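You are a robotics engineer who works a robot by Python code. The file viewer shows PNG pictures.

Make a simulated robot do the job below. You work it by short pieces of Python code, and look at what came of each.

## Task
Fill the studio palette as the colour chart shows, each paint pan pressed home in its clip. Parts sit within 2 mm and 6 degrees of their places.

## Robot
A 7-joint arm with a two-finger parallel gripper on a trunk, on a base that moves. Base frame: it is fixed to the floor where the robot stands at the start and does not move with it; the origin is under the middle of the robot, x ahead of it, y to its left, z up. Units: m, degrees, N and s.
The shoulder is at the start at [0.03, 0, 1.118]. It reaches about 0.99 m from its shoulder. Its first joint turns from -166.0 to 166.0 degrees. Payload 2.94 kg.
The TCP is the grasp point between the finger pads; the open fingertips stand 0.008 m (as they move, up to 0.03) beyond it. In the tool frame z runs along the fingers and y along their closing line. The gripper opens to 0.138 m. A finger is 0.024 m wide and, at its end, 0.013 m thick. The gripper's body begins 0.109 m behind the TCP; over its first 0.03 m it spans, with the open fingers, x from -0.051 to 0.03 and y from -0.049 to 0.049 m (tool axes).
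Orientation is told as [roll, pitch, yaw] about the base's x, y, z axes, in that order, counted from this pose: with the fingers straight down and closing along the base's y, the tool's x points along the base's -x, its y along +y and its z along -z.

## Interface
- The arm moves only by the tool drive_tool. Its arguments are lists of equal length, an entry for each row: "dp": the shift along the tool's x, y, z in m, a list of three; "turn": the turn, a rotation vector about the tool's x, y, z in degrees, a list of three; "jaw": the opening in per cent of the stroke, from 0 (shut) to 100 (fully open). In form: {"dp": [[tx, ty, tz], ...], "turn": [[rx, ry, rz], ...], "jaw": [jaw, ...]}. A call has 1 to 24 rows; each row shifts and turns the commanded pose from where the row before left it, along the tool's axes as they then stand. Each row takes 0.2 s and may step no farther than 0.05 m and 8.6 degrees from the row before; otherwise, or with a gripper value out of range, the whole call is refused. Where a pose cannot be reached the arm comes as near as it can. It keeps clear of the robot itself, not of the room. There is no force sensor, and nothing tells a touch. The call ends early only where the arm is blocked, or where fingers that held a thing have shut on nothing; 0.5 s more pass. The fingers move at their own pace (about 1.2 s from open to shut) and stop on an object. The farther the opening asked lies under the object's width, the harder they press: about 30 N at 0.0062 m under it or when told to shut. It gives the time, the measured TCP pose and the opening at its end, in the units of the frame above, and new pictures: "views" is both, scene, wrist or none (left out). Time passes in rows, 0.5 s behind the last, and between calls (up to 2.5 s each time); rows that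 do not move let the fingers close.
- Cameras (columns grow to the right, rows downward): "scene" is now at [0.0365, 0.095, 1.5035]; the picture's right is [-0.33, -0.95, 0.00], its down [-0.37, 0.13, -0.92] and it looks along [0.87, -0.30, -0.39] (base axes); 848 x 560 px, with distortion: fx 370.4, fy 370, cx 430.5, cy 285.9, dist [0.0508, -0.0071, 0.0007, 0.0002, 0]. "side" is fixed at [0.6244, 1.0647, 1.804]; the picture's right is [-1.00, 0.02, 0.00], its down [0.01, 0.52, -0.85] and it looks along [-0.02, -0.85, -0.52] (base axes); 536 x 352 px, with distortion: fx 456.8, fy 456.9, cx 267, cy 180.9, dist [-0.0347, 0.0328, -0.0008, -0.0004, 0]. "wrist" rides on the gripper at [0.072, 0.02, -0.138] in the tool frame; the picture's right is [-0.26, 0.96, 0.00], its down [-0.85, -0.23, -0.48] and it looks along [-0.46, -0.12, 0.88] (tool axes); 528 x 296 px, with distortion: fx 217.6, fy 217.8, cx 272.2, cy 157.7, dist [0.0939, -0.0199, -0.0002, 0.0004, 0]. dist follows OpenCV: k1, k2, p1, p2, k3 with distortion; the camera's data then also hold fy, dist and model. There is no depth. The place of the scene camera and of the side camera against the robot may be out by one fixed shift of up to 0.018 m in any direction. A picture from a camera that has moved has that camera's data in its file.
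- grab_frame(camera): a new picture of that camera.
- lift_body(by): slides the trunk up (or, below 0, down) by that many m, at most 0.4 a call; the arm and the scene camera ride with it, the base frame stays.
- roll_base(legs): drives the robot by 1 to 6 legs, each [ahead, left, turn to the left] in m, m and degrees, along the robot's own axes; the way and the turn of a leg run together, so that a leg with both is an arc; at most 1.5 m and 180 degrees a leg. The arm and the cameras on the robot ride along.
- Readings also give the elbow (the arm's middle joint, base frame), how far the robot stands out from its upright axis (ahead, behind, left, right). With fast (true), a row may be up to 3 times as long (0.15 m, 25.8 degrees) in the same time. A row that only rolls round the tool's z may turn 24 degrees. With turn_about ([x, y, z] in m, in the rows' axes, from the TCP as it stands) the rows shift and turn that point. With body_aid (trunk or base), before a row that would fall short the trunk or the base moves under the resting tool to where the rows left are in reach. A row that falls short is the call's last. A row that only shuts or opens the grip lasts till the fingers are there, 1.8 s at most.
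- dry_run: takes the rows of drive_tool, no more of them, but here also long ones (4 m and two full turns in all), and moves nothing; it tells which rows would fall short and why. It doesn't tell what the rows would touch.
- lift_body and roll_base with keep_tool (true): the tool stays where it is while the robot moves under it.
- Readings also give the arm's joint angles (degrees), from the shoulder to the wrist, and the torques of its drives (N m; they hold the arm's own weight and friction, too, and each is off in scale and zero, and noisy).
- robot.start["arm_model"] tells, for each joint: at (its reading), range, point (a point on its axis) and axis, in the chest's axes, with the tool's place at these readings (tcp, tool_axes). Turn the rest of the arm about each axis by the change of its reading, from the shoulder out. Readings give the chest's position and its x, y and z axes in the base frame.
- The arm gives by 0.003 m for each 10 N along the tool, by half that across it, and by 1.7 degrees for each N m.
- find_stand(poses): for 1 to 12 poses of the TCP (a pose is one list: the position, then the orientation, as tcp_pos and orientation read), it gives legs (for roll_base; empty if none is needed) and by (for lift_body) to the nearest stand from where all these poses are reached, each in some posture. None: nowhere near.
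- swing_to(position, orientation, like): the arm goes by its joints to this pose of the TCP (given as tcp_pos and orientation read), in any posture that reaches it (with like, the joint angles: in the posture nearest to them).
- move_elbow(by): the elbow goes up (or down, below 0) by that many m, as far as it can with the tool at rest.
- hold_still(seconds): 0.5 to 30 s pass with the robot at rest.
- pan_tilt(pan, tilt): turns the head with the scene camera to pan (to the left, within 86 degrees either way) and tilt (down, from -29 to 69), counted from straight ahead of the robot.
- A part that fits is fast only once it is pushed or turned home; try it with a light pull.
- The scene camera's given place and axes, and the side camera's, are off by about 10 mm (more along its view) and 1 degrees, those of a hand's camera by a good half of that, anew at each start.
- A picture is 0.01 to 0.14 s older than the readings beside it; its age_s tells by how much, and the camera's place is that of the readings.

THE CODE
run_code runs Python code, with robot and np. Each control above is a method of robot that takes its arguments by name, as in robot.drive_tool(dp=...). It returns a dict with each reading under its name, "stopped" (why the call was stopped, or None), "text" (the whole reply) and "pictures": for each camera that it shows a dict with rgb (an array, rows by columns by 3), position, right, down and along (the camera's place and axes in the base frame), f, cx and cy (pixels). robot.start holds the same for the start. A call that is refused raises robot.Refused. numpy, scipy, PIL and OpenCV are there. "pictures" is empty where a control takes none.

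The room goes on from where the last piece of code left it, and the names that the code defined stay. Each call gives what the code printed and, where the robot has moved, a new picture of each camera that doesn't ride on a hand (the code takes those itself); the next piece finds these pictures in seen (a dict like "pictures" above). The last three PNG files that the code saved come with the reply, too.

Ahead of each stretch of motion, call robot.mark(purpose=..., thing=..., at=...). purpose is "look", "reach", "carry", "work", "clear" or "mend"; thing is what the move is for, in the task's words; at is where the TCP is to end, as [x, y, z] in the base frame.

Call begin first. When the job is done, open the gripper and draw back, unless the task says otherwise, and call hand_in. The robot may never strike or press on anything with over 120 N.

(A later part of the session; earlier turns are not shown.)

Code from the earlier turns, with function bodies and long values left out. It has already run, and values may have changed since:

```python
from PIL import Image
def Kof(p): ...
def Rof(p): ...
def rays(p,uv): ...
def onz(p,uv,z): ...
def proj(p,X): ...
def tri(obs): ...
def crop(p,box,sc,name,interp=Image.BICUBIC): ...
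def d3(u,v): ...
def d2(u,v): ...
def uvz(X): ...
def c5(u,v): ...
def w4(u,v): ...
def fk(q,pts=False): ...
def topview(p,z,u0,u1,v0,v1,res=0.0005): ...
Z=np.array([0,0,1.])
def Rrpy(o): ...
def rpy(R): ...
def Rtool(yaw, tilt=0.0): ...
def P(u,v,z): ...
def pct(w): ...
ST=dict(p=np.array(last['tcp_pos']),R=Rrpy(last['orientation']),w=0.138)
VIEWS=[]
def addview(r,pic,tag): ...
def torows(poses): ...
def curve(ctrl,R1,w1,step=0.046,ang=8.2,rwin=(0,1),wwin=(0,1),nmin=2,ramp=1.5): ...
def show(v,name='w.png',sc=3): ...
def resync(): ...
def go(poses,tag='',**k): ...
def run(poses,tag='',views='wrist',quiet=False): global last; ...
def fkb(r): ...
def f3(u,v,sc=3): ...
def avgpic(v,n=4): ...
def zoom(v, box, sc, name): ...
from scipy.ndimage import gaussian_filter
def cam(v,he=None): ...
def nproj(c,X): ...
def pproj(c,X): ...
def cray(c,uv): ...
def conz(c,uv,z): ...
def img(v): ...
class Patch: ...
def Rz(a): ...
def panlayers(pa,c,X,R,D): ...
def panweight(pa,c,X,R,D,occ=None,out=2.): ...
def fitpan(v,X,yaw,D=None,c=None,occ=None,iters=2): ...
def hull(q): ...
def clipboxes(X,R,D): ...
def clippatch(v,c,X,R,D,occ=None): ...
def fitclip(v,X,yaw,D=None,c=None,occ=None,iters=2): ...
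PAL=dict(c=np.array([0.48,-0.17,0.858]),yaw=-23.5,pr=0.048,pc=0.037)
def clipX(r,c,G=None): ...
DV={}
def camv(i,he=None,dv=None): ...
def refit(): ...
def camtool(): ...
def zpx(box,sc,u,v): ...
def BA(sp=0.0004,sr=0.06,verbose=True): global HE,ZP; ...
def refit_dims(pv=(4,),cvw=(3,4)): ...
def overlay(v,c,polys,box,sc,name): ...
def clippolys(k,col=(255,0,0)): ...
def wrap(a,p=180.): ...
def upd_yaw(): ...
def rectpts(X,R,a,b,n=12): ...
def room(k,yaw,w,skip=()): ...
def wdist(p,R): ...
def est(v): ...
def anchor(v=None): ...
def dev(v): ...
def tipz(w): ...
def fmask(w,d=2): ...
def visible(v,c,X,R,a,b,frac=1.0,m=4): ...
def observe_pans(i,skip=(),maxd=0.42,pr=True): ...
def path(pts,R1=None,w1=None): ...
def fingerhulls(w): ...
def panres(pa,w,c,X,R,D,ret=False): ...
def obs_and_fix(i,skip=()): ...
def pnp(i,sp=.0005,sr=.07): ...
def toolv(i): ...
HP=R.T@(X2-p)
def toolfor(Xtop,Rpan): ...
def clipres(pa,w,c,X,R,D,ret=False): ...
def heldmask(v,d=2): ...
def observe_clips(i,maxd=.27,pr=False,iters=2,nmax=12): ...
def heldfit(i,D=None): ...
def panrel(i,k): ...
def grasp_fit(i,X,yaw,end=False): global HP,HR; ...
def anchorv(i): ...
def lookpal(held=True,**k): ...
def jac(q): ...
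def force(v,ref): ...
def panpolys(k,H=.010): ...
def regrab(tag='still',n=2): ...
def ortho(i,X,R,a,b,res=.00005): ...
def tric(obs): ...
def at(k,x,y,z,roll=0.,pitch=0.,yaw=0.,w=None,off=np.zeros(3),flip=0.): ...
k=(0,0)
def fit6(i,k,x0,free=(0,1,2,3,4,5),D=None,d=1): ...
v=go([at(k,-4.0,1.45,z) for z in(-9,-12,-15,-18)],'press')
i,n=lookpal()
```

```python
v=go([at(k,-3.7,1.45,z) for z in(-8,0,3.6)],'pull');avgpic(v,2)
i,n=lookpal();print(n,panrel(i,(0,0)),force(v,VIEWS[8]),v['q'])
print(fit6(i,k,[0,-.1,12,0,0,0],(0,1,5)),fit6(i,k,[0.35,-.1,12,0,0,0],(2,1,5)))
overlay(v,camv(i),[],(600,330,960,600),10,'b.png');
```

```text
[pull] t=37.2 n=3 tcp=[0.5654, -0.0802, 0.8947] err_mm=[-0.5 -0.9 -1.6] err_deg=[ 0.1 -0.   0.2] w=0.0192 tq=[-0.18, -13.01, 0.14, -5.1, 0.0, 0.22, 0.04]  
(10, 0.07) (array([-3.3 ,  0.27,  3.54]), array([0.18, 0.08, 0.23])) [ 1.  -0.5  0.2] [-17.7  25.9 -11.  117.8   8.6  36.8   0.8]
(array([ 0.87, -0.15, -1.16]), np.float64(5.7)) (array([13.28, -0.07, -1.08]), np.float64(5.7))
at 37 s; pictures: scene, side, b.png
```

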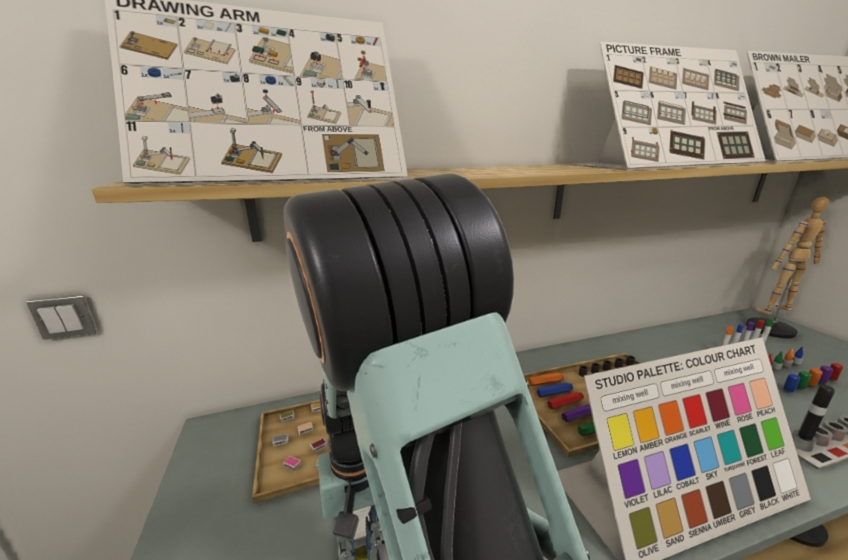

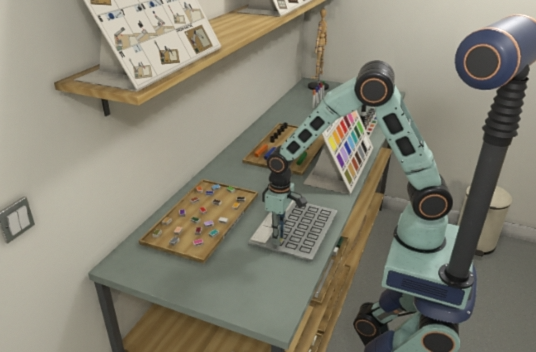

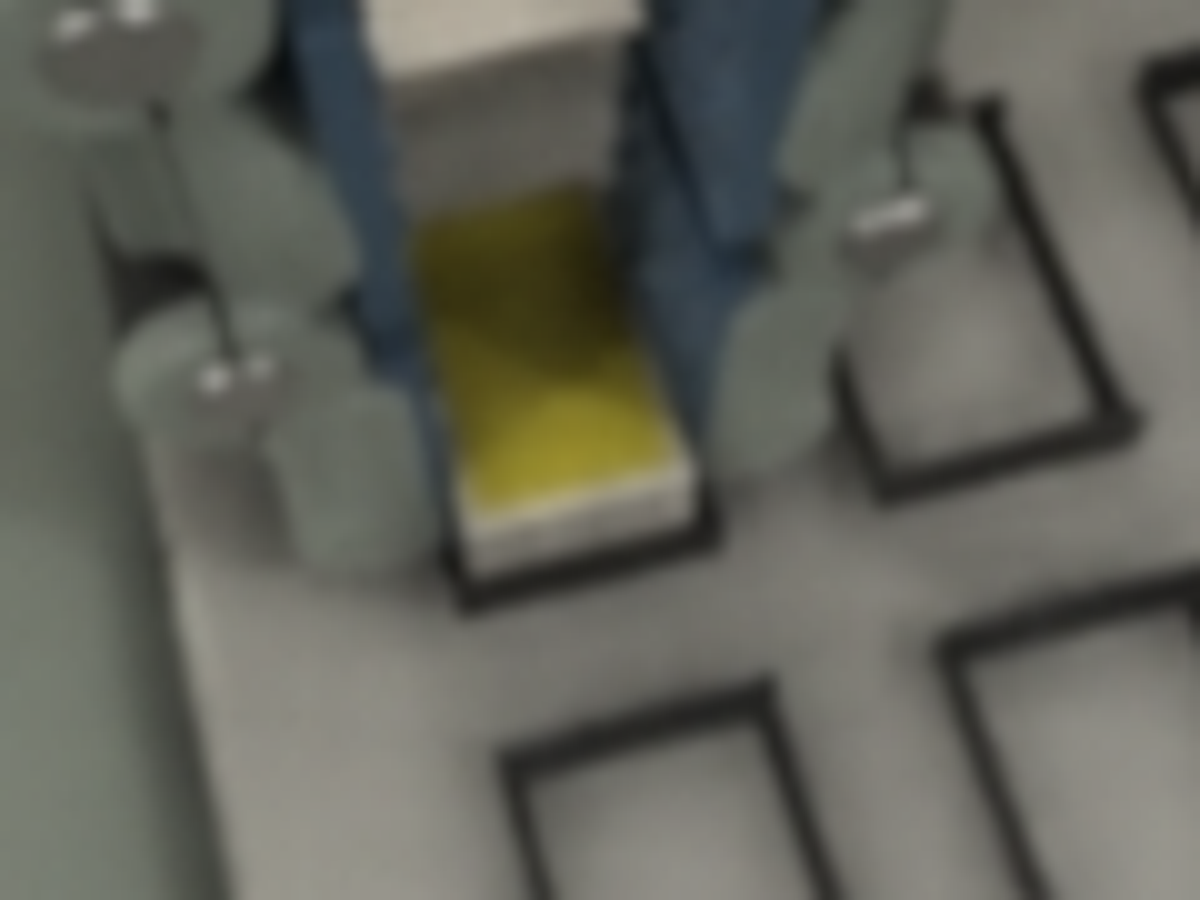

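```python
HP=HP+[-.00335,0,0]
print(panrel(len(VIEWS)-1,k))
v=go([at(k,-.2,2,6,1),at(k,-.2,4,6.5,4),at(k,-.2,4,4,5),at(k,-.2,4,1.5,5),at(k,-.2,4,-.5,5)],'lean');avgpic(v,2)
i,n=lookpal();print(n,panrel(i,(0,0)),force(v,VIEWS[8]),v['q'],heldfit(i))
overlay(v,camv(i),[],(600,330,960,600),10,'b.png');
```

```text
(array([0.05, 0.29, 3.56]), array([0.18, 0.08, 0.23]))
[lean] t=38.4 n=5 tcp=[0.565, -0.0792, 0.8937] err_mm=[-0.9  0.5  1.6] err_deg=[-0.2  0.   0.2] w=0.0192 tq=[-0.07, -9.91, 0.27, -3.98, -0.02, -0.5, 0.04]  
(10, 0.07) (array([0.05, 3.22, 3.28]), array([ 4.89, -0.03,  0.23])) [-1.2 -0.9  9.1] [-11.8  25.7  -7.5 118.4  14.1  36.1  -6.4] (array([ 0.0001, -0.0003,  0.    ]), np.float64(-0.9774699668275859), 5.921206520232214)
at 38 s; pictures: scene, side, b.png
```

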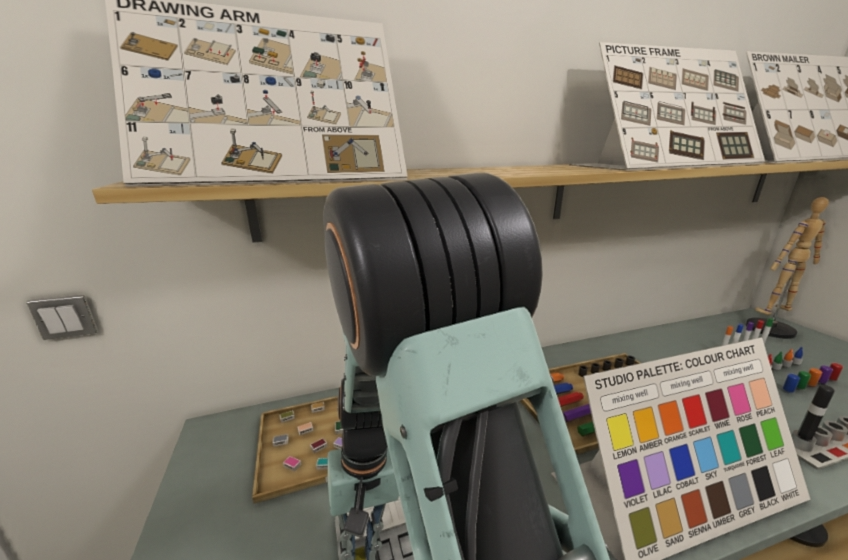

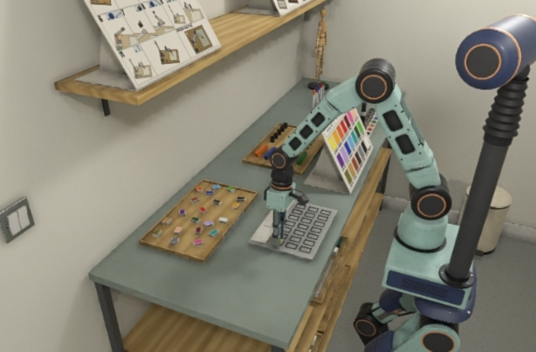

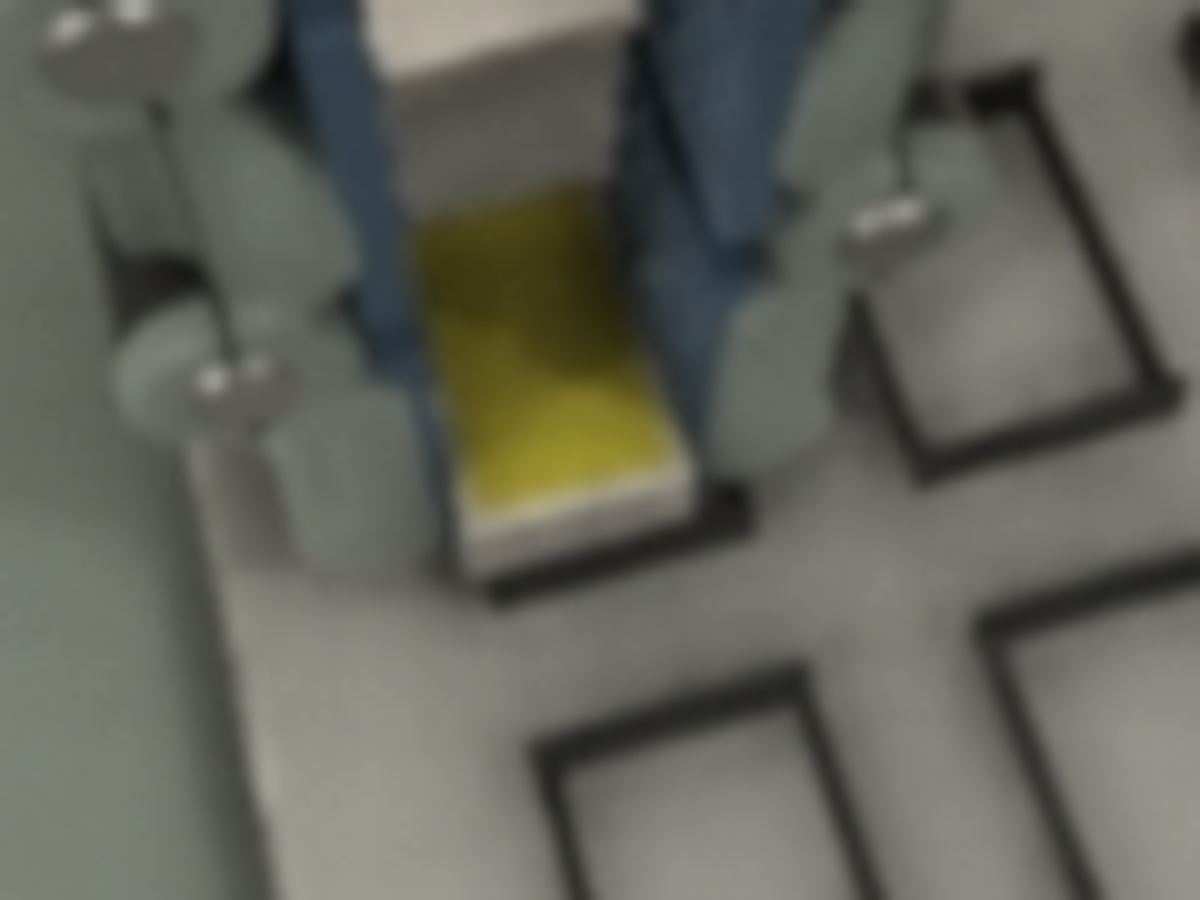

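```python
v=go([at(k,-.2,4.2,1,2.5),at(k,-.2,4.5,.5,0)],'level');avgpic(v,2)
i,n=lookpal();print(n,panrel(i,(0,0)),force(v,VIEWS[8]),v['q'],heldfit(i))
overlay(v,camv(i),[],(600,330,960,600),10,'b.png');
```

```text
[level] t=39.3 n=2 tcp=[0.5673, -0.0772, 0.8944] err_mm=[ 0.1 -0.6  1.2] err_deg=[ 0.3 -0.1  0.2] w=0.0192 tq=[0.1, -10.47, 0.25, -3.85, 0.0, -0.77, 0.02]  
(10, 0.08) (array([0.34, 3.04, 3.87]), array([0.33, 0.09, 0.28])) [-1.6 -0.5  8.6] [-17.9  26.  -10.8 117.6   8.8  36.8   0.9] (array([ 0.0001, -0.0002,  0.    ]), np.float64(-0.7653685602642625), 5.791672042567093)
at 39 s; pictures: scene, side, b.png
```

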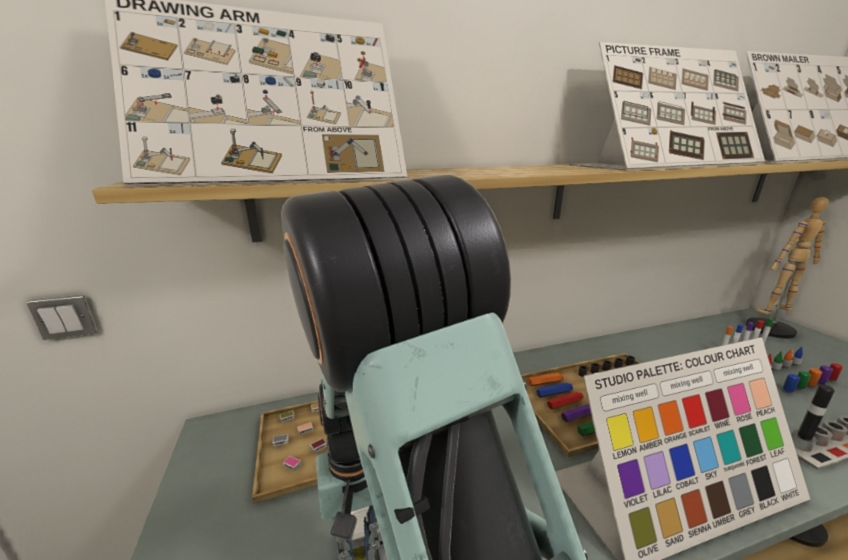

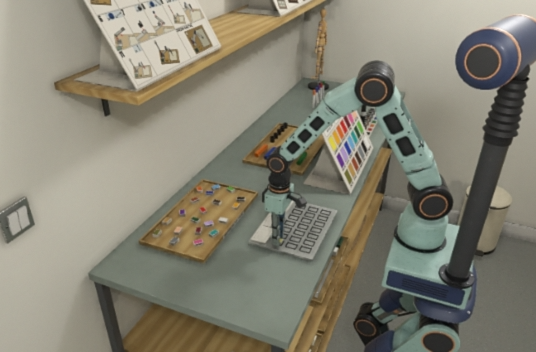

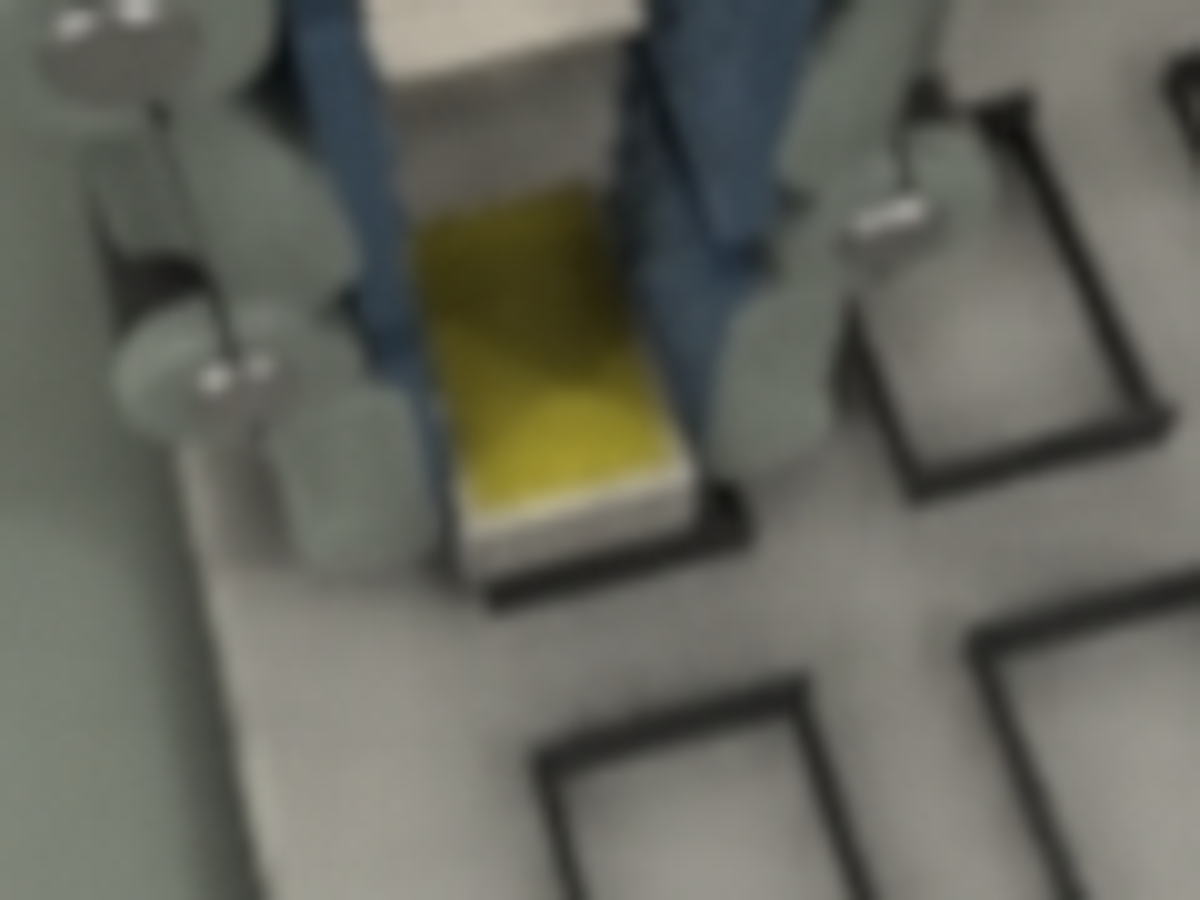

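```python
v=go([at(k,-.4,y_,z) for y_,z in[(4.2,6),(3.5,18),(2,32),(1,37),(1,30),(1,18),(1,11),(1,10)]],'clear and hover');avgpic(v,2)
i,n=lookpal();e,er=panrel(i,k);print(n,e,er,force(v,VIEWS[8]));REF=v
cx,cy=-.4-(e[0]+.2),1-(e[1]+.1);zo=e[2]-10;print(cx,cy,zo)
v=go([at(k,cx,cy,z) for z in(8.5,6.5,4.5,2.5,0,-3,-6)],'press');avgpic(v,2)
i,n=lookpal();print(n,panrel(i,k),force(v,REF),heldfit(i))
v=go([at(k,cx,cy,z) for z in(-2,1,2.5)],'ease');avgpic(v,2)
i,n=lookpal();print(n,panrel(i,k),force(v,REF),heldfit(i))
```

```text
[clear and hover] t=41.1 n=8 tcp=[0.5658, -0.0811, 0.9017] err_mm=[ 0.2 -1.4 -1. ] err_deg=[0.2 0.  0.2] w=0.0192 tq=[-0.28, -14.21, -0.35, -5.32, -0.04, -0.11, 0.06]  
(11, 0.06) [ 0.87 -1.11 10.17] [0.24 0.07 0.25] [ 0.5 -0.2 -1.8]
-1.4700000000000002 2.01 0.16999999999999993
[press] t=42.7 n=7 tcp=[0.5662, -0.0791, 0.8936] err_mm=[ 1.1 -0.8  6.9] err_deg=[0.  0.  0.2] w=0.0192 tq=[-0.88, -6.15, 0.28, -1.38, 0.1, -0.43, 0.1]  
(11, 0.1) (array([0.02, 0.47, 2.16]), array([ 0.12, -0.03,  0.2 ])) [-1.2 -0.9 20. ] (array([ 0.0001, -0.0004,  0.    ]), np.float64(-1.1212805440104163), 5.632658790540571)
[ease] t=43.4 n=3 tcp=[0.5661, -0.079, 0.8938] err_mm=[ 1.  -0.7 -1.4] err_deg=[ 0.1 -0.   0.2] w=0.0192 tq=[0.17, -13.27, 0.42, -3.81, 0.18, 0.75, 0.03]  
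(11, 0.09) (array([-0.04,  0.55,  2.38]), array([ 0.15, -0.08,  0.25])) [ 2.7 -0.3  0.7] (array([ 0.0001, -0.0004,  0.    ]), np.float64(-1.1595216220297047), 5.504458778524036)
at 43 s; pictures: scene, side
```

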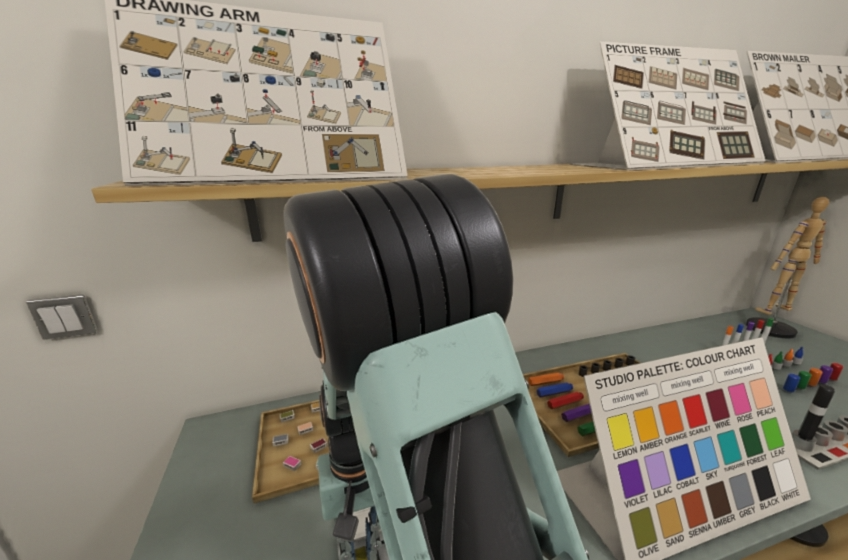

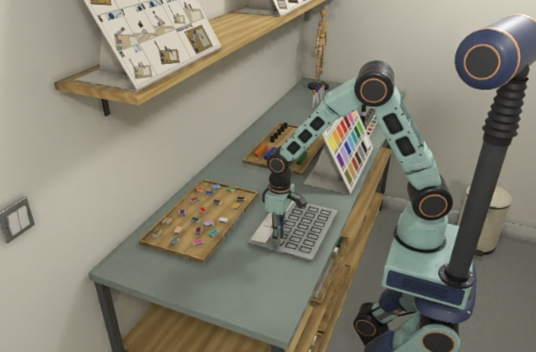

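```python
for z in(3.2,3.9):
    v=go([at(k,cx+.7,cy-.3,z)],'pull');avgpic(v,2)
    i,n=lookpal();e,_=panrel(i,k);print(n,panrel(i,k),force(v,REF),heldfit(i),DV[i]*1e3)
    if e[2]>2.9: break
```

```text
[pull] t=44.0 n=1 tcp=[0.5674, -0.0794, 0.8939] err_mm=[ 1.8 -0.5 -2. ] err_deg=[ 0.2 -0.1  0.2] w=0.0192 tq=[-0.28, -13.94, -0.34, -4.92, -0.02, 0.47, 0.07]  
(11, 0.09) (array([0.01, 0.62, 2.85]), array([0.24, 0.03, 0.22])) [ 1.6  0.1 -0.7] (array([ 0.0001, -0.0004,  0.    ]), np.float64(-1.4587195898461303), 5.532849821734247) [ 0.6739  0.825   0.4694  1.3684  0.0695 -0.9549]
[pull] t=44.3 n=1 tcp=[0.5674, -0.0794, 0.894] err_mm=[ 1.8 -0.5 -2.6] err_deg=[ 0.2 -0.1  0.2] w=0.0192 tq=[-0.39, -13.57, 0.01, -4.88, -0.01, 0.35, 0.04]  
(11, 0.09) (array([-0.01,  0.54,  3.31]), array([0.23, 0.01, 0.23])) [ 1.2 -0.3  0.5] (array([ 0.0001, -0.0004,  0.    ]), np.float64(-1.25050710599846), 5.661709146936929) [ 0.5895  0.805   0.7994  1.1124 -0.2007 -0.818 ]
at 44 s; pictures: scene, side
```

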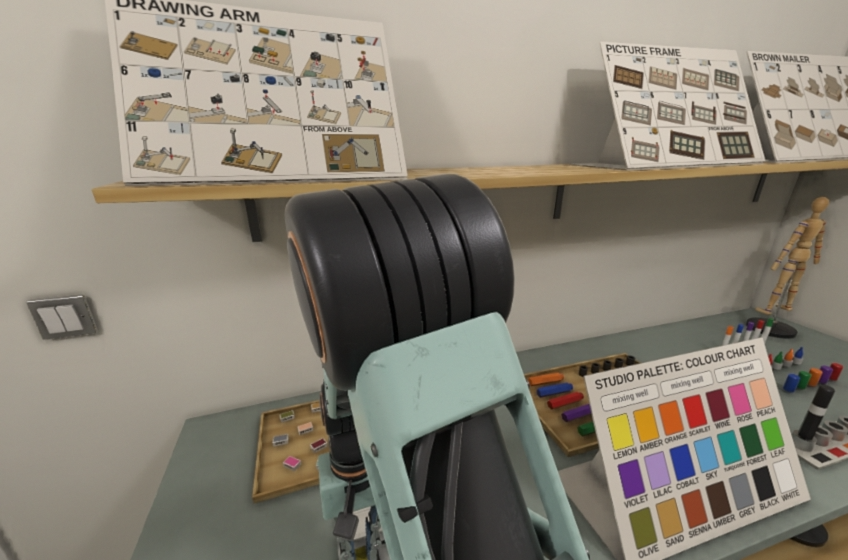

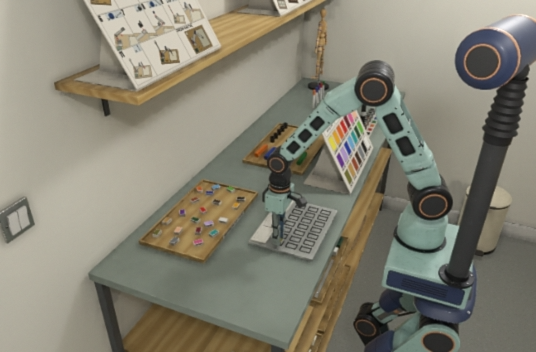

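```python
j=len(VIEWS)-1
v=go([(ST['p'],ST['R'],.025)],'loosen');avgpic(v,2)
i,n=lookpal();print(n,panrel(i,k),force(v,REF),heldfit(i))
for jj in(23,25,33,j,i): print(jj,fit6(jj,k,[0,.2,12,0,0,0],(0,1,5)))
ims=[]
for jj in(25,j,i):
    o,xs,ys=ortho(jj,clipX(0,0)+.006*Z,Rz(PAL['yaw']),.026,.018,.00007);ims.append(255*(o/o.max()).clip(0,1)**.7)
Image.fromarray(np.hstack(ims).astype(np.uint8)).save('a.png')
```

```text
[loosen] t=44.9 n=1 tcp=[0.5672, -0.0793, 0.894] err_mm=[ 1.6 -0.4 -2.6] err_deg=[ 0.2 -0.   0.2] w=0.0249 tq=[0.13, -13.3, -0.04, -5.17, -0.06, 0.02, 0.02]  
(11, 0.09) (array([-0.2 ,  0.58,  3.38]), array([0.23, 0.04, 0.22])) [0.1 0.1 1.8] (array([0., 0., 0.]), np.float64(-0.06938785557029273), 5.86647324855983)
23 (array([ 0.28, -0.43, -0.73]), np.float64(7.9))
25 (array([ 0.32, -0.31, -0.47]), np.float64(7.1))
33 (array([ 0.29,  0.03, -0.83]), np.float64(5.6))
36 (array([ 0.65,  0.16, -1.15]), np.float64(5.7))
37 (array([0.46, 0.4 , 0.09]), np.float64(5.6))
at 45 s; pictures: scene, side, a.png
```

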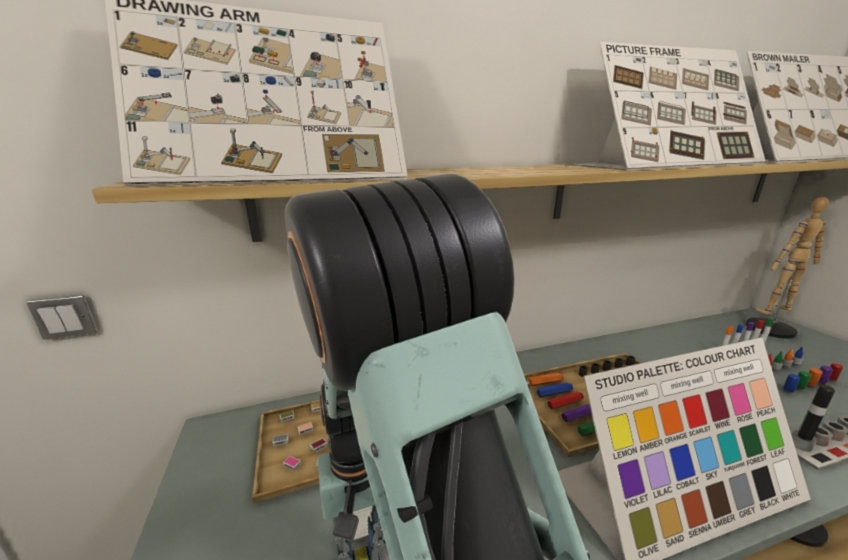

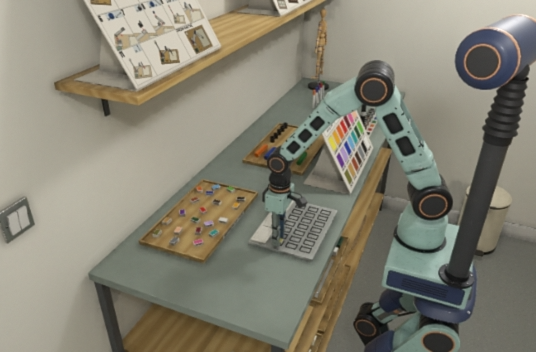

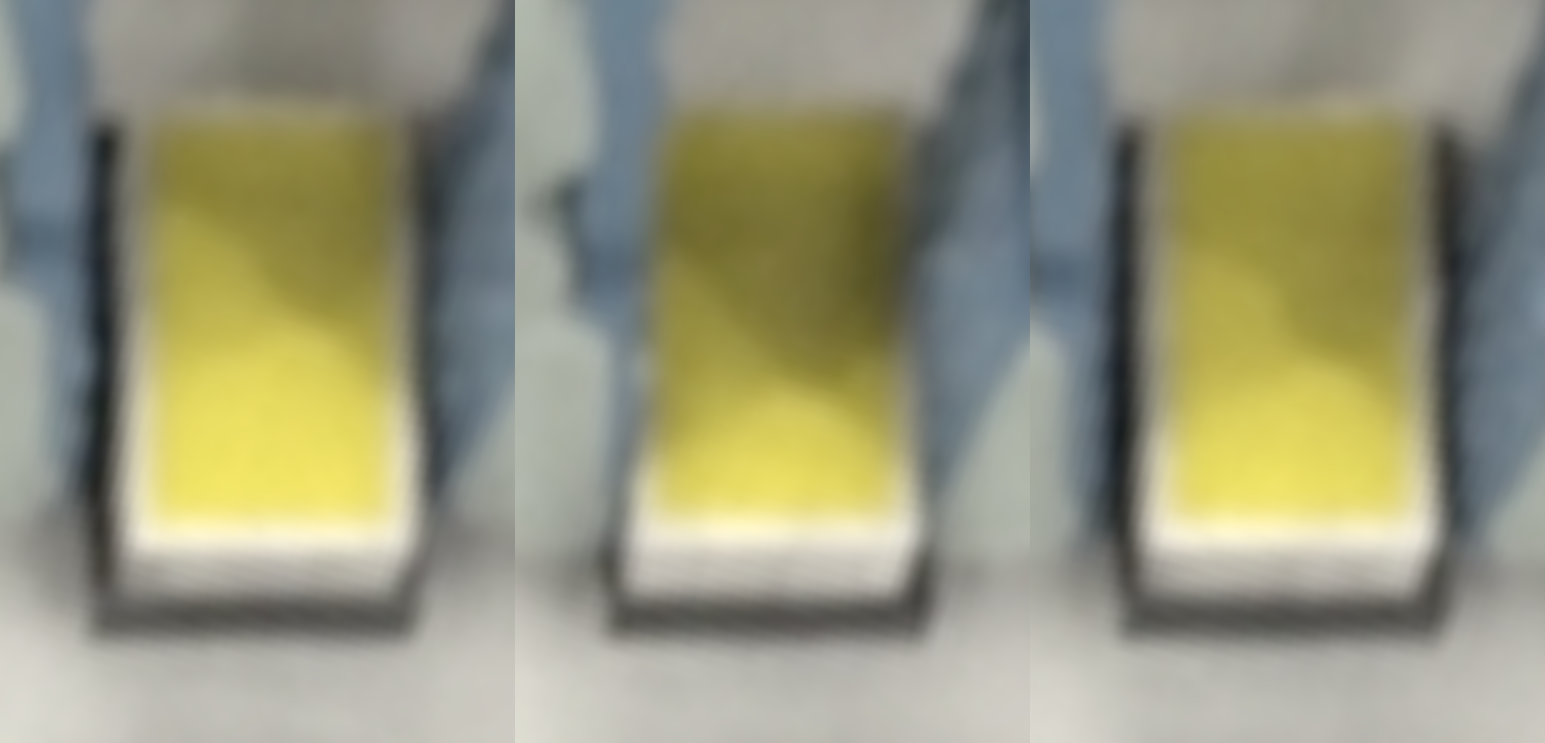

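```python
def rimx(jj,k=(0,0),z=.012):
    o,xs,ys=ortho(jj,clipX(*k)+z*Z,Rz(PAL['yaw']),.024,.005,.00005);pr=o.mean(1)
    m=(xs<-.010)&(xs>-.0165);ch=(pr[:,1]-pr[:,2])[m];x_=xs[m];g=-np.gradient(gaussian_filter(ch,5));j=g.argmax();w=np.clip(g-g[j]*.5,0,None);e=(w*x_).sum()/w.sum()
    o,xs,ys=ortho(jj,clipX(*k)+.003*Z,Rz(PAL['yaw']),.024,.005,.00005);pr=o.mean((1,2));m=(xs<-.0165)&(xs>-.021);g=np.gradient(gaussian_filter(pr,5))[m];w=np.clip(g-g.max()*.5,0,None);e2=(w*xs[m]).sum()/w.sum()
    return round(e*1e3,2),round(e2*1e3,2),round((e-e2)*1e3,2)
for jj in range(9,len(VIEWS)):
    if jj in(12,15,21): observe_clips(jj);pnp(jj,.0007,.1)
    print(jj,VIEWS[jj]['tag'],VIEWS[jj]['w'],panrel(jj,k)[0],rimx(jj),VIEWS[jj]['tq'][[1,3,5]])
```

```text
9 in lemon 0.0191 [ 3.32 -0.68  2.34] (np.float64(-13.46), np.float64(-17.75), np.float64(4.29)) [-12.77  -4.69   0.06]
10 press lemon 0.0191 [ 3.33 -0.43  2.06] (np.float64(-13.63), np.float64(-17.71), np.float64(4.09)) [-6.58 -2.04 -0.74]
11 pull lemon 0.0191 [ 3.31 -0.41  2.98] (np.float64(-13.24), np.float64(-17.8), np.float64(4.56)) [-14.38  -5.23   0.17]
12 still 0.0191 [ 3.25 -0.3   3.3 ] (np.float64(-13.17), np.float64(-17.74), np.float64(4.58)) [-14.38  -5.23   0.17]
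13 press lemon 0.0191 [3.34 0.34 1.88] (np.float64(-13.6), np.float64(-17.71), np.float64(4.11)) [-4.92 -2.23 -1.37]
14 press lemon 0.0191 [3.35 0.34 1.8 ] (np.float64(-13.66), np.float64(-17.71), np.float64(4.04)) [-2.56 -1.15 -1.74]
15 slide lemon 0.0191 [3.29 0.39 2.3 ] (np.float64(-13.52), np.float64(-17.66), np.float64(4.14)) [-11.99  -4.19   0.21]
16 pull lemon 0.0191 [ 3.34 -0.78  4.49] (np.float64(-12.65), np.float64(-17.77), np.float64(5.12)) [-13.2   -5.11   0.48]
17 press lemon 0.0191 [3.32 0.28 2.01] (np.float64(-13.56), np.float64(-17.7), np.float64(4.14)) [-8.4  -3.35 -0.38]
18 press lemon 0.0191 [ 3.35 -0.53  2.03] (np.float64(-13.62), np.float64(-17.69), np.float64(4.07)) [-9.18 -2.84 -0.17]
19 re-press lemon 0.0191 [3.27 0.2  2.05] (np.float64(-13.67), np.float64(-17.71), np.float64(4.05)) [-5.49 -2.49 -1.2 ]
20 pull lemon 0.0191 [3.29 0.14 3.82] (np.float64(-12.94), np.float64(-17.75), np.float64(4.81)) [-14.04  -5.77   0.15]
21 feel lemon 0.0191 [3.36 0.13 4.07] (np.float64(-12.75), np.float64(-17.74), np.float64(5.0)) [-13.05  -6.58  -1.28]
22 lean lemon 0.0191 [ 3.25 -0.33  3.1 ] (np.float64(-13.23), np.float64(-17.71), np.float64(4.47)) [-9.58 -4.07 -1.1 ]
23 loosen lemon 0.0241 [ 3.34 -1.19  1.68] (np.float64(-13.27), np.float64(-17.78), np.float64(4.51)) [-13.83  -6.41  -0.76]
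24 still 0.0241 [ 3.34 -1.13  1.77] (np.float64(-13.24), np.float64(-17.74), np.float64(4.51)) [-13.73  -6.17  -0.93]
25 centre 0.0241 [2.91 0.3  2.26] (np.float64(-13.09), np.float64(-17.65), np.float64(4.56)) [-14.24  -5.05  -0.13]
26 regrip 0.0192 [ 0.15 -0.2   2.36] (np.float64(-13.12), np.float64(-17.82), np.float64(4.7)) [-13.76  -5.06  -0.04]
27 press 0.0192 [ 0.28 -0.3   1.87] (np.float64(-13.2), np.float64(-17.79), np.float64(4.59)) [-5.74 -2.95 -1.04]
28 press 0.0192 [ 0.27 -0.26  1.84] (np.float64(-13.28), np.float64(-17.79), np.float64(4.51)) [ 5.11  1.97 -2.07]
29 pull 0.0192 [0.05 0.29 3.56] (np.float64(-12.7), np.float64(-17.76), np.float64(5.06)) [-13.01  -5.1    0.22]
30 lean 0.0192 [0.05 3.22 3.28] (np.float64(-12.96), np.float64(-17.72), np.float64(4.76)) [-9.91 -3.98 -0.5 ]
31 level 0.0192 [0.34 3.04 3.87] (np.float64(-12.29), np.float64(-17.75), np.float64(5.47)) [-10.47  -3.85  -0.77]
32 clear and hover 0.0192 [ 0.87 -1.11 10.17] (np.float64(-10.58), np.float64(-17.79), np.float64(7.21)) [-14.21  -5.32  -0.11]
33 press 0.0192 [0.02 0.47 2.16] (np.float64(-13.39), np.float64(-17.77), np.float64(4.38)) [-6.15 -1.38 -0.43]
34 ease 0.0192 [-0.04  0.55  2.38] (np.float64(-13.35), np.float64(-17.75), np.float64(4.4)) [-13.27  -3.81   0.75]
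35 pull 0.0192 [0.01 0.62 2.85] (np.float64(-13.09), np.float64(-17.76), np.float64(4.67)) [-13.94  -4.92   0.47]
36 pull 0.0192 [-0.01  0.54  3.31] (np.float64(-12.94), np.float64(-17.77), np.float64(4.83)) [-13.57  -4.88   0.35]
37 loosen 0.0249 [-0.2   0.58  3.38] (np.float64(-13.09), np.float64(-17.78), np.float64(4.69)) [-13.3   -5.17   0.02]
at 45 s; pictures: none, as the robot has not moved
```

```python
v=go([at(k,0,1.4,8),at(k,.8,1.3,13),at(k,.8,1.3,13,w=0.)],'above');avgpic(v,2)
i,n=lookpal();print(n,panrel(i,k),force(v,REF),rimx(i));j=i;REF2=v
v=go([at(k,.8,1.3,z) for z in(10,7,4,1,-2)],'top press');avgpic(v,2)
i,n=lookpal();print(n,panrel(i,k),force(v,REF2),rimx(i))
Image.fromarray(np.hstack([overlay(VIEWS[q],camv(q),[],(660,330,900,600),9,None) for q in(j,i)])).save('a.png')
```

```text
[above] t=46.4 n=3 tcp=[0.5662, -0.0822, 0.9038] err_mm=[-0.7 -2.3 -1.9] err_deg=[ 0.2 -0.1  0.1] w=0.0 tq=[-0.27, -13.58, -0.13, -5.08, -0.07, -0.05, 0.07]  
(11, 0.09) (array([ 0.78, -0.47, 12.78]), array([0.21, 0.04, 0.22])) [ 0.1 -0.1  1.3] (np.float64(-13.25), np.float64(-17.79), np.float64(4.55))
[top press] t=47.7 n=5 tcp=[0.5665, -0.0811, 0.8992] err_mm=[-0.4 -1.2  8.5] err_deg=[ 0.2 -0.1  0.1] w=0.0 tq=[-0.61, -4.72, 0.48, -0.88, 0.0, -0.87, 0.04]  
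(10, 0.07) (array([1.03, 0.19, 7.92]), array([ 0.26, -0.11,  0.17])) [-2.6 -0.7 22.9] (np.float64(-13.97), np.float64(-17.73), np.float64(3.76))
at 48 s; pictures: scene, side, a.png
```

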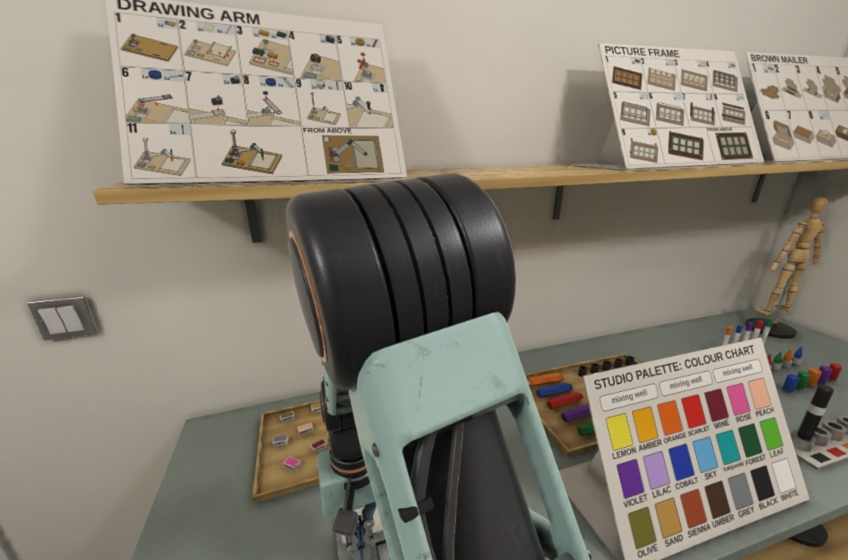

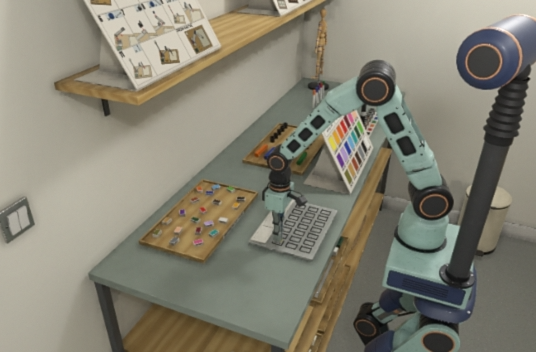

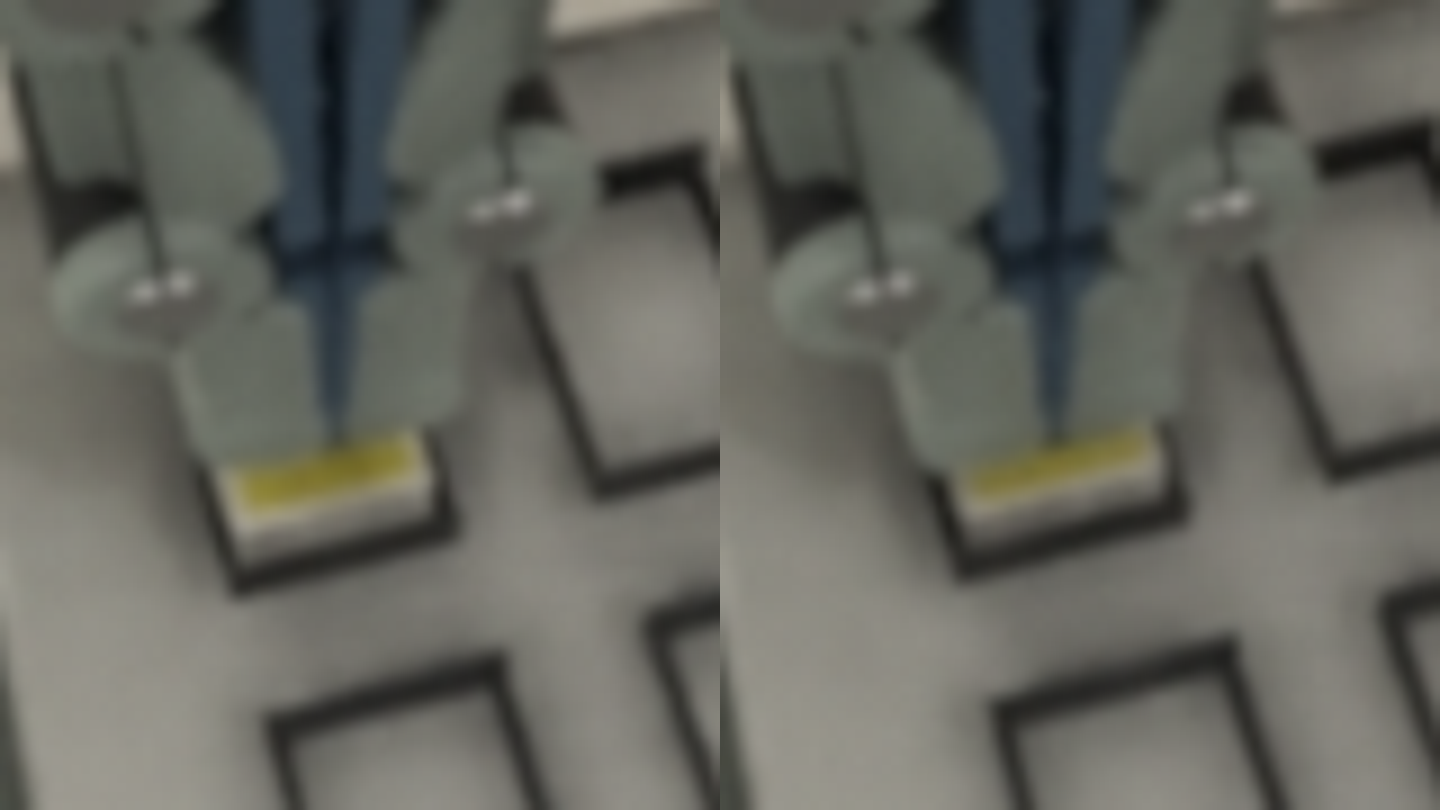

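```python
v=go([at(k,.8,1.3,6),at(k,.8,1.3,11),at(k,.8,1.3,11,w=.025),at(k,.8,1.3,6,w=.025),at(k,.8,1.3,3,w=.025)],'around');avgpic(v,2)
i,n=lookpal();print(n,panrel(i,k),force(v,REF2),rimx(i),fit6(i,k,[0,0,11,0,0,0],(0,1,5)));j=i
v=go([at(k,.8,1.3,3,w=.0125),at(k,.8,1.3,4,w=.0125),at(k,.8,1.3,5,w=.0125)],'pull');avgpic(v,2)
i,n=lookpal();print(n,panrel(i,k),force(v,REF2),rimx(i),DV[i]*1e3)
Image.fromarray(np.hstack([overlay(VIEWS[q],camv(q),[],(660,330,900,600),9,None) for q in(j,i)])).save('a.png')
```

```text
[around] t=49.4 n=5 tcp=[0.567, -0.0809, 0.8937] err_mm=[ 0.1 -1.  -2. ] err_deg=[0.1 0.1 0.1] w=0.0251 tq=[0.2, -13.61, -0.17, -4.9, 0.04, -0.12, 0.0]  
(11, 0.07) (array([ 1.25, -0.01,  2.72]), array([0.14, 0.21, 0.12])) [-0.1  0.3  0.2] (np.float64(-13.52), np.float64(-17.71), np.float64(4.19)) (array([ 0.48, -0.06, -0.28]), np.float64(6.4))
[pull] t=50.8 n=3 tcp=[0.5668, -0.0803, 0.8977] err_mm=[-0.1 -0.4 -0. ] err_deg=[0.2 0.  0.1] w=0.0192 tq=[-0.37, -14.16, -0.15, -5.24, -0.11, 0.02, 0.1]  
(10, 0.08) (array([1.23, 0.07, 4.67]), array([0.21, 0.15, 0.17])) [ 0.3  0.  -1.5] (np.float64(-12.53), np.float64(-17.68), np.float64(5.15)) [ 0.2815  0.6994  0.9438  2.0635 -0.128   0.8334]
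at 51 s; pictures: scene, side, a.png
```

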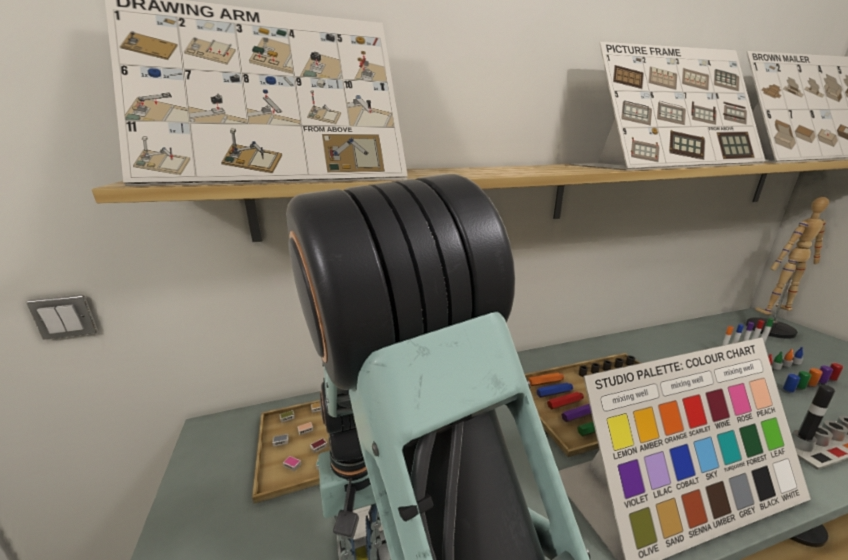

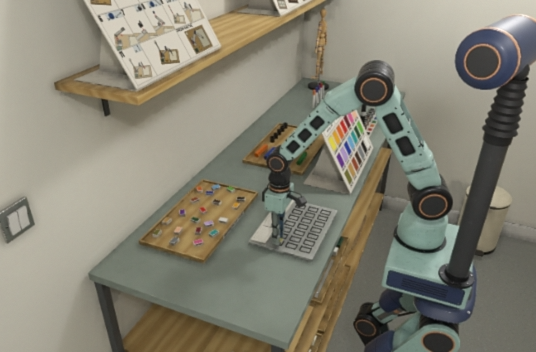

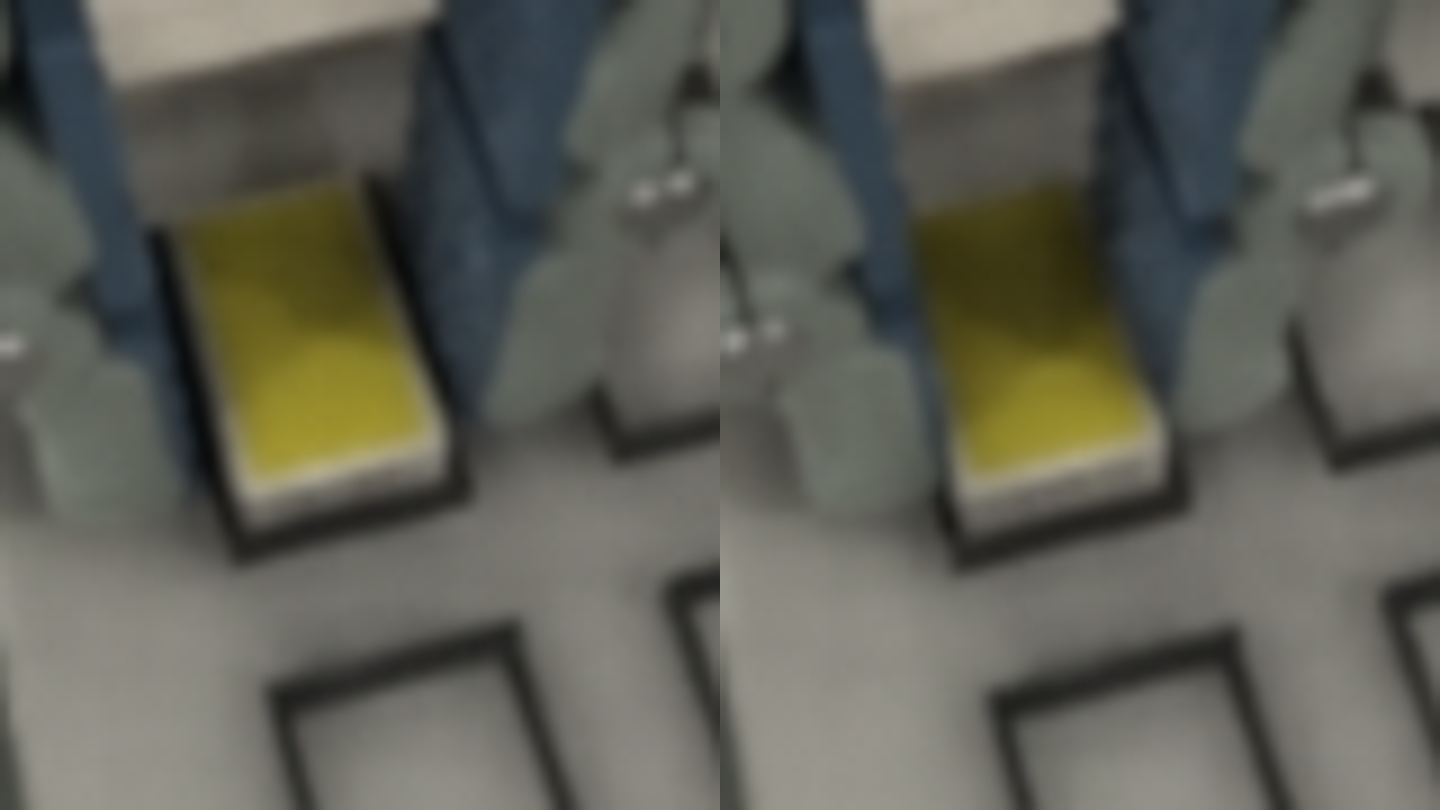

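```python
v=go([at(k,.8,1.3,z) for z in(9,18,26,20,13,10,8,6,4,1.5,-1.5,-4.5)],'re-press');avgpic(v,2)
i,n=lookpal();print(n,panrel(i,k),force(v,REF2),rimx(i))
v=go([at(k,.8,1.3,z) for z in(-1,1.5,2.6)],'ease');avgpic(v,2)
i,n=lookpal();print(n,panrel(i,k),force(v,REF2),rimx(i));z0=panrel(i,k)[0][2]
for z in(3.3,3.9):
    v=go([at(k,.8,1.3,z)],'pull');avgpic(v,2)
    i,n=lookpal();e,_=panrel(i,k);print(n,panrel(i,k),force(v,REF2),rimx(i))
    if e[2]>z0+.5: break
```

```text
[re-press] t=53.4 n=12 tcp=[0.5669, -0.0802, 0.8944] err_mm=[ 0.  -0.3  6.2] err_deg=[0.1 0.1 0.1] w=0.0192 tq=[-0.59, -6.88, 0.86, -3.47, 0.31, -1.17, -0.01]  
(11, 0.08) (array([1.12, 0.01, 2.4 ]), array([0.12, 0.14, 0.16])) [-4.1 -1.8 18.2] (np.float64(-13.56), np.float64(-17.78), np.float64(4.22))
[ease] t=54.2 n=3 tcp=[0.5669, -0.0802, 0.8944] err_mm=[ 0.  -0.3 -0.9] err_deg=[0.2 0.2 0.2] w=0.0192 tq=[0.32, -14.28, 0.22, -5.33, 0.05, -0.08, 0.03]  
(11, 0.08) (array([1.09, 0.04, 2.5 ]), array([0.14, 0.19, 0.17])) [-0.  -0.  -1.5] (np.float64(-13.51), np.float64(-17.77), np.float64(4.25))
[pull] t=54.5 n=1 tcp=[0.5669, -0.0802, 0.8944] err_mm=[ 0.  -0.3 -1.6] err_deg=[0.1 0.1 0.1] w=0.0192 tq=[-0.28, -13.24, -0.12, -5.78, 0.04, 0.05, 0.04]  
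(11, 0.08) (array([1.09, 0.03, 2.48]), array([0.16, 0.18, 0.18])) [-0.3 -0.2  0.3] (np.float64(-13.52), np.float64(-17.79), np.float64(4.27))
[pull] t=54.8 n=1 tcp=[0.567, -0.0802, 0.8944] err_mm=[ 0.1 -0.3 -2.2] err_deg=[0.2 0.3 0.1] w=0.0192 tq=[-1.07, -14.87, 0.19, -6.94, 0.11, -0.81, 0.08]  
(10, 0.07) (array([1.06, 0.08, 2.54]), array([0.18, 0.27, 0.18])) [-2.5 -1.5 -1.4] (np.float64(-13.54), np.float64(-17.79), np.float64(4.24))
at 55 s; pictures: scene, side
```

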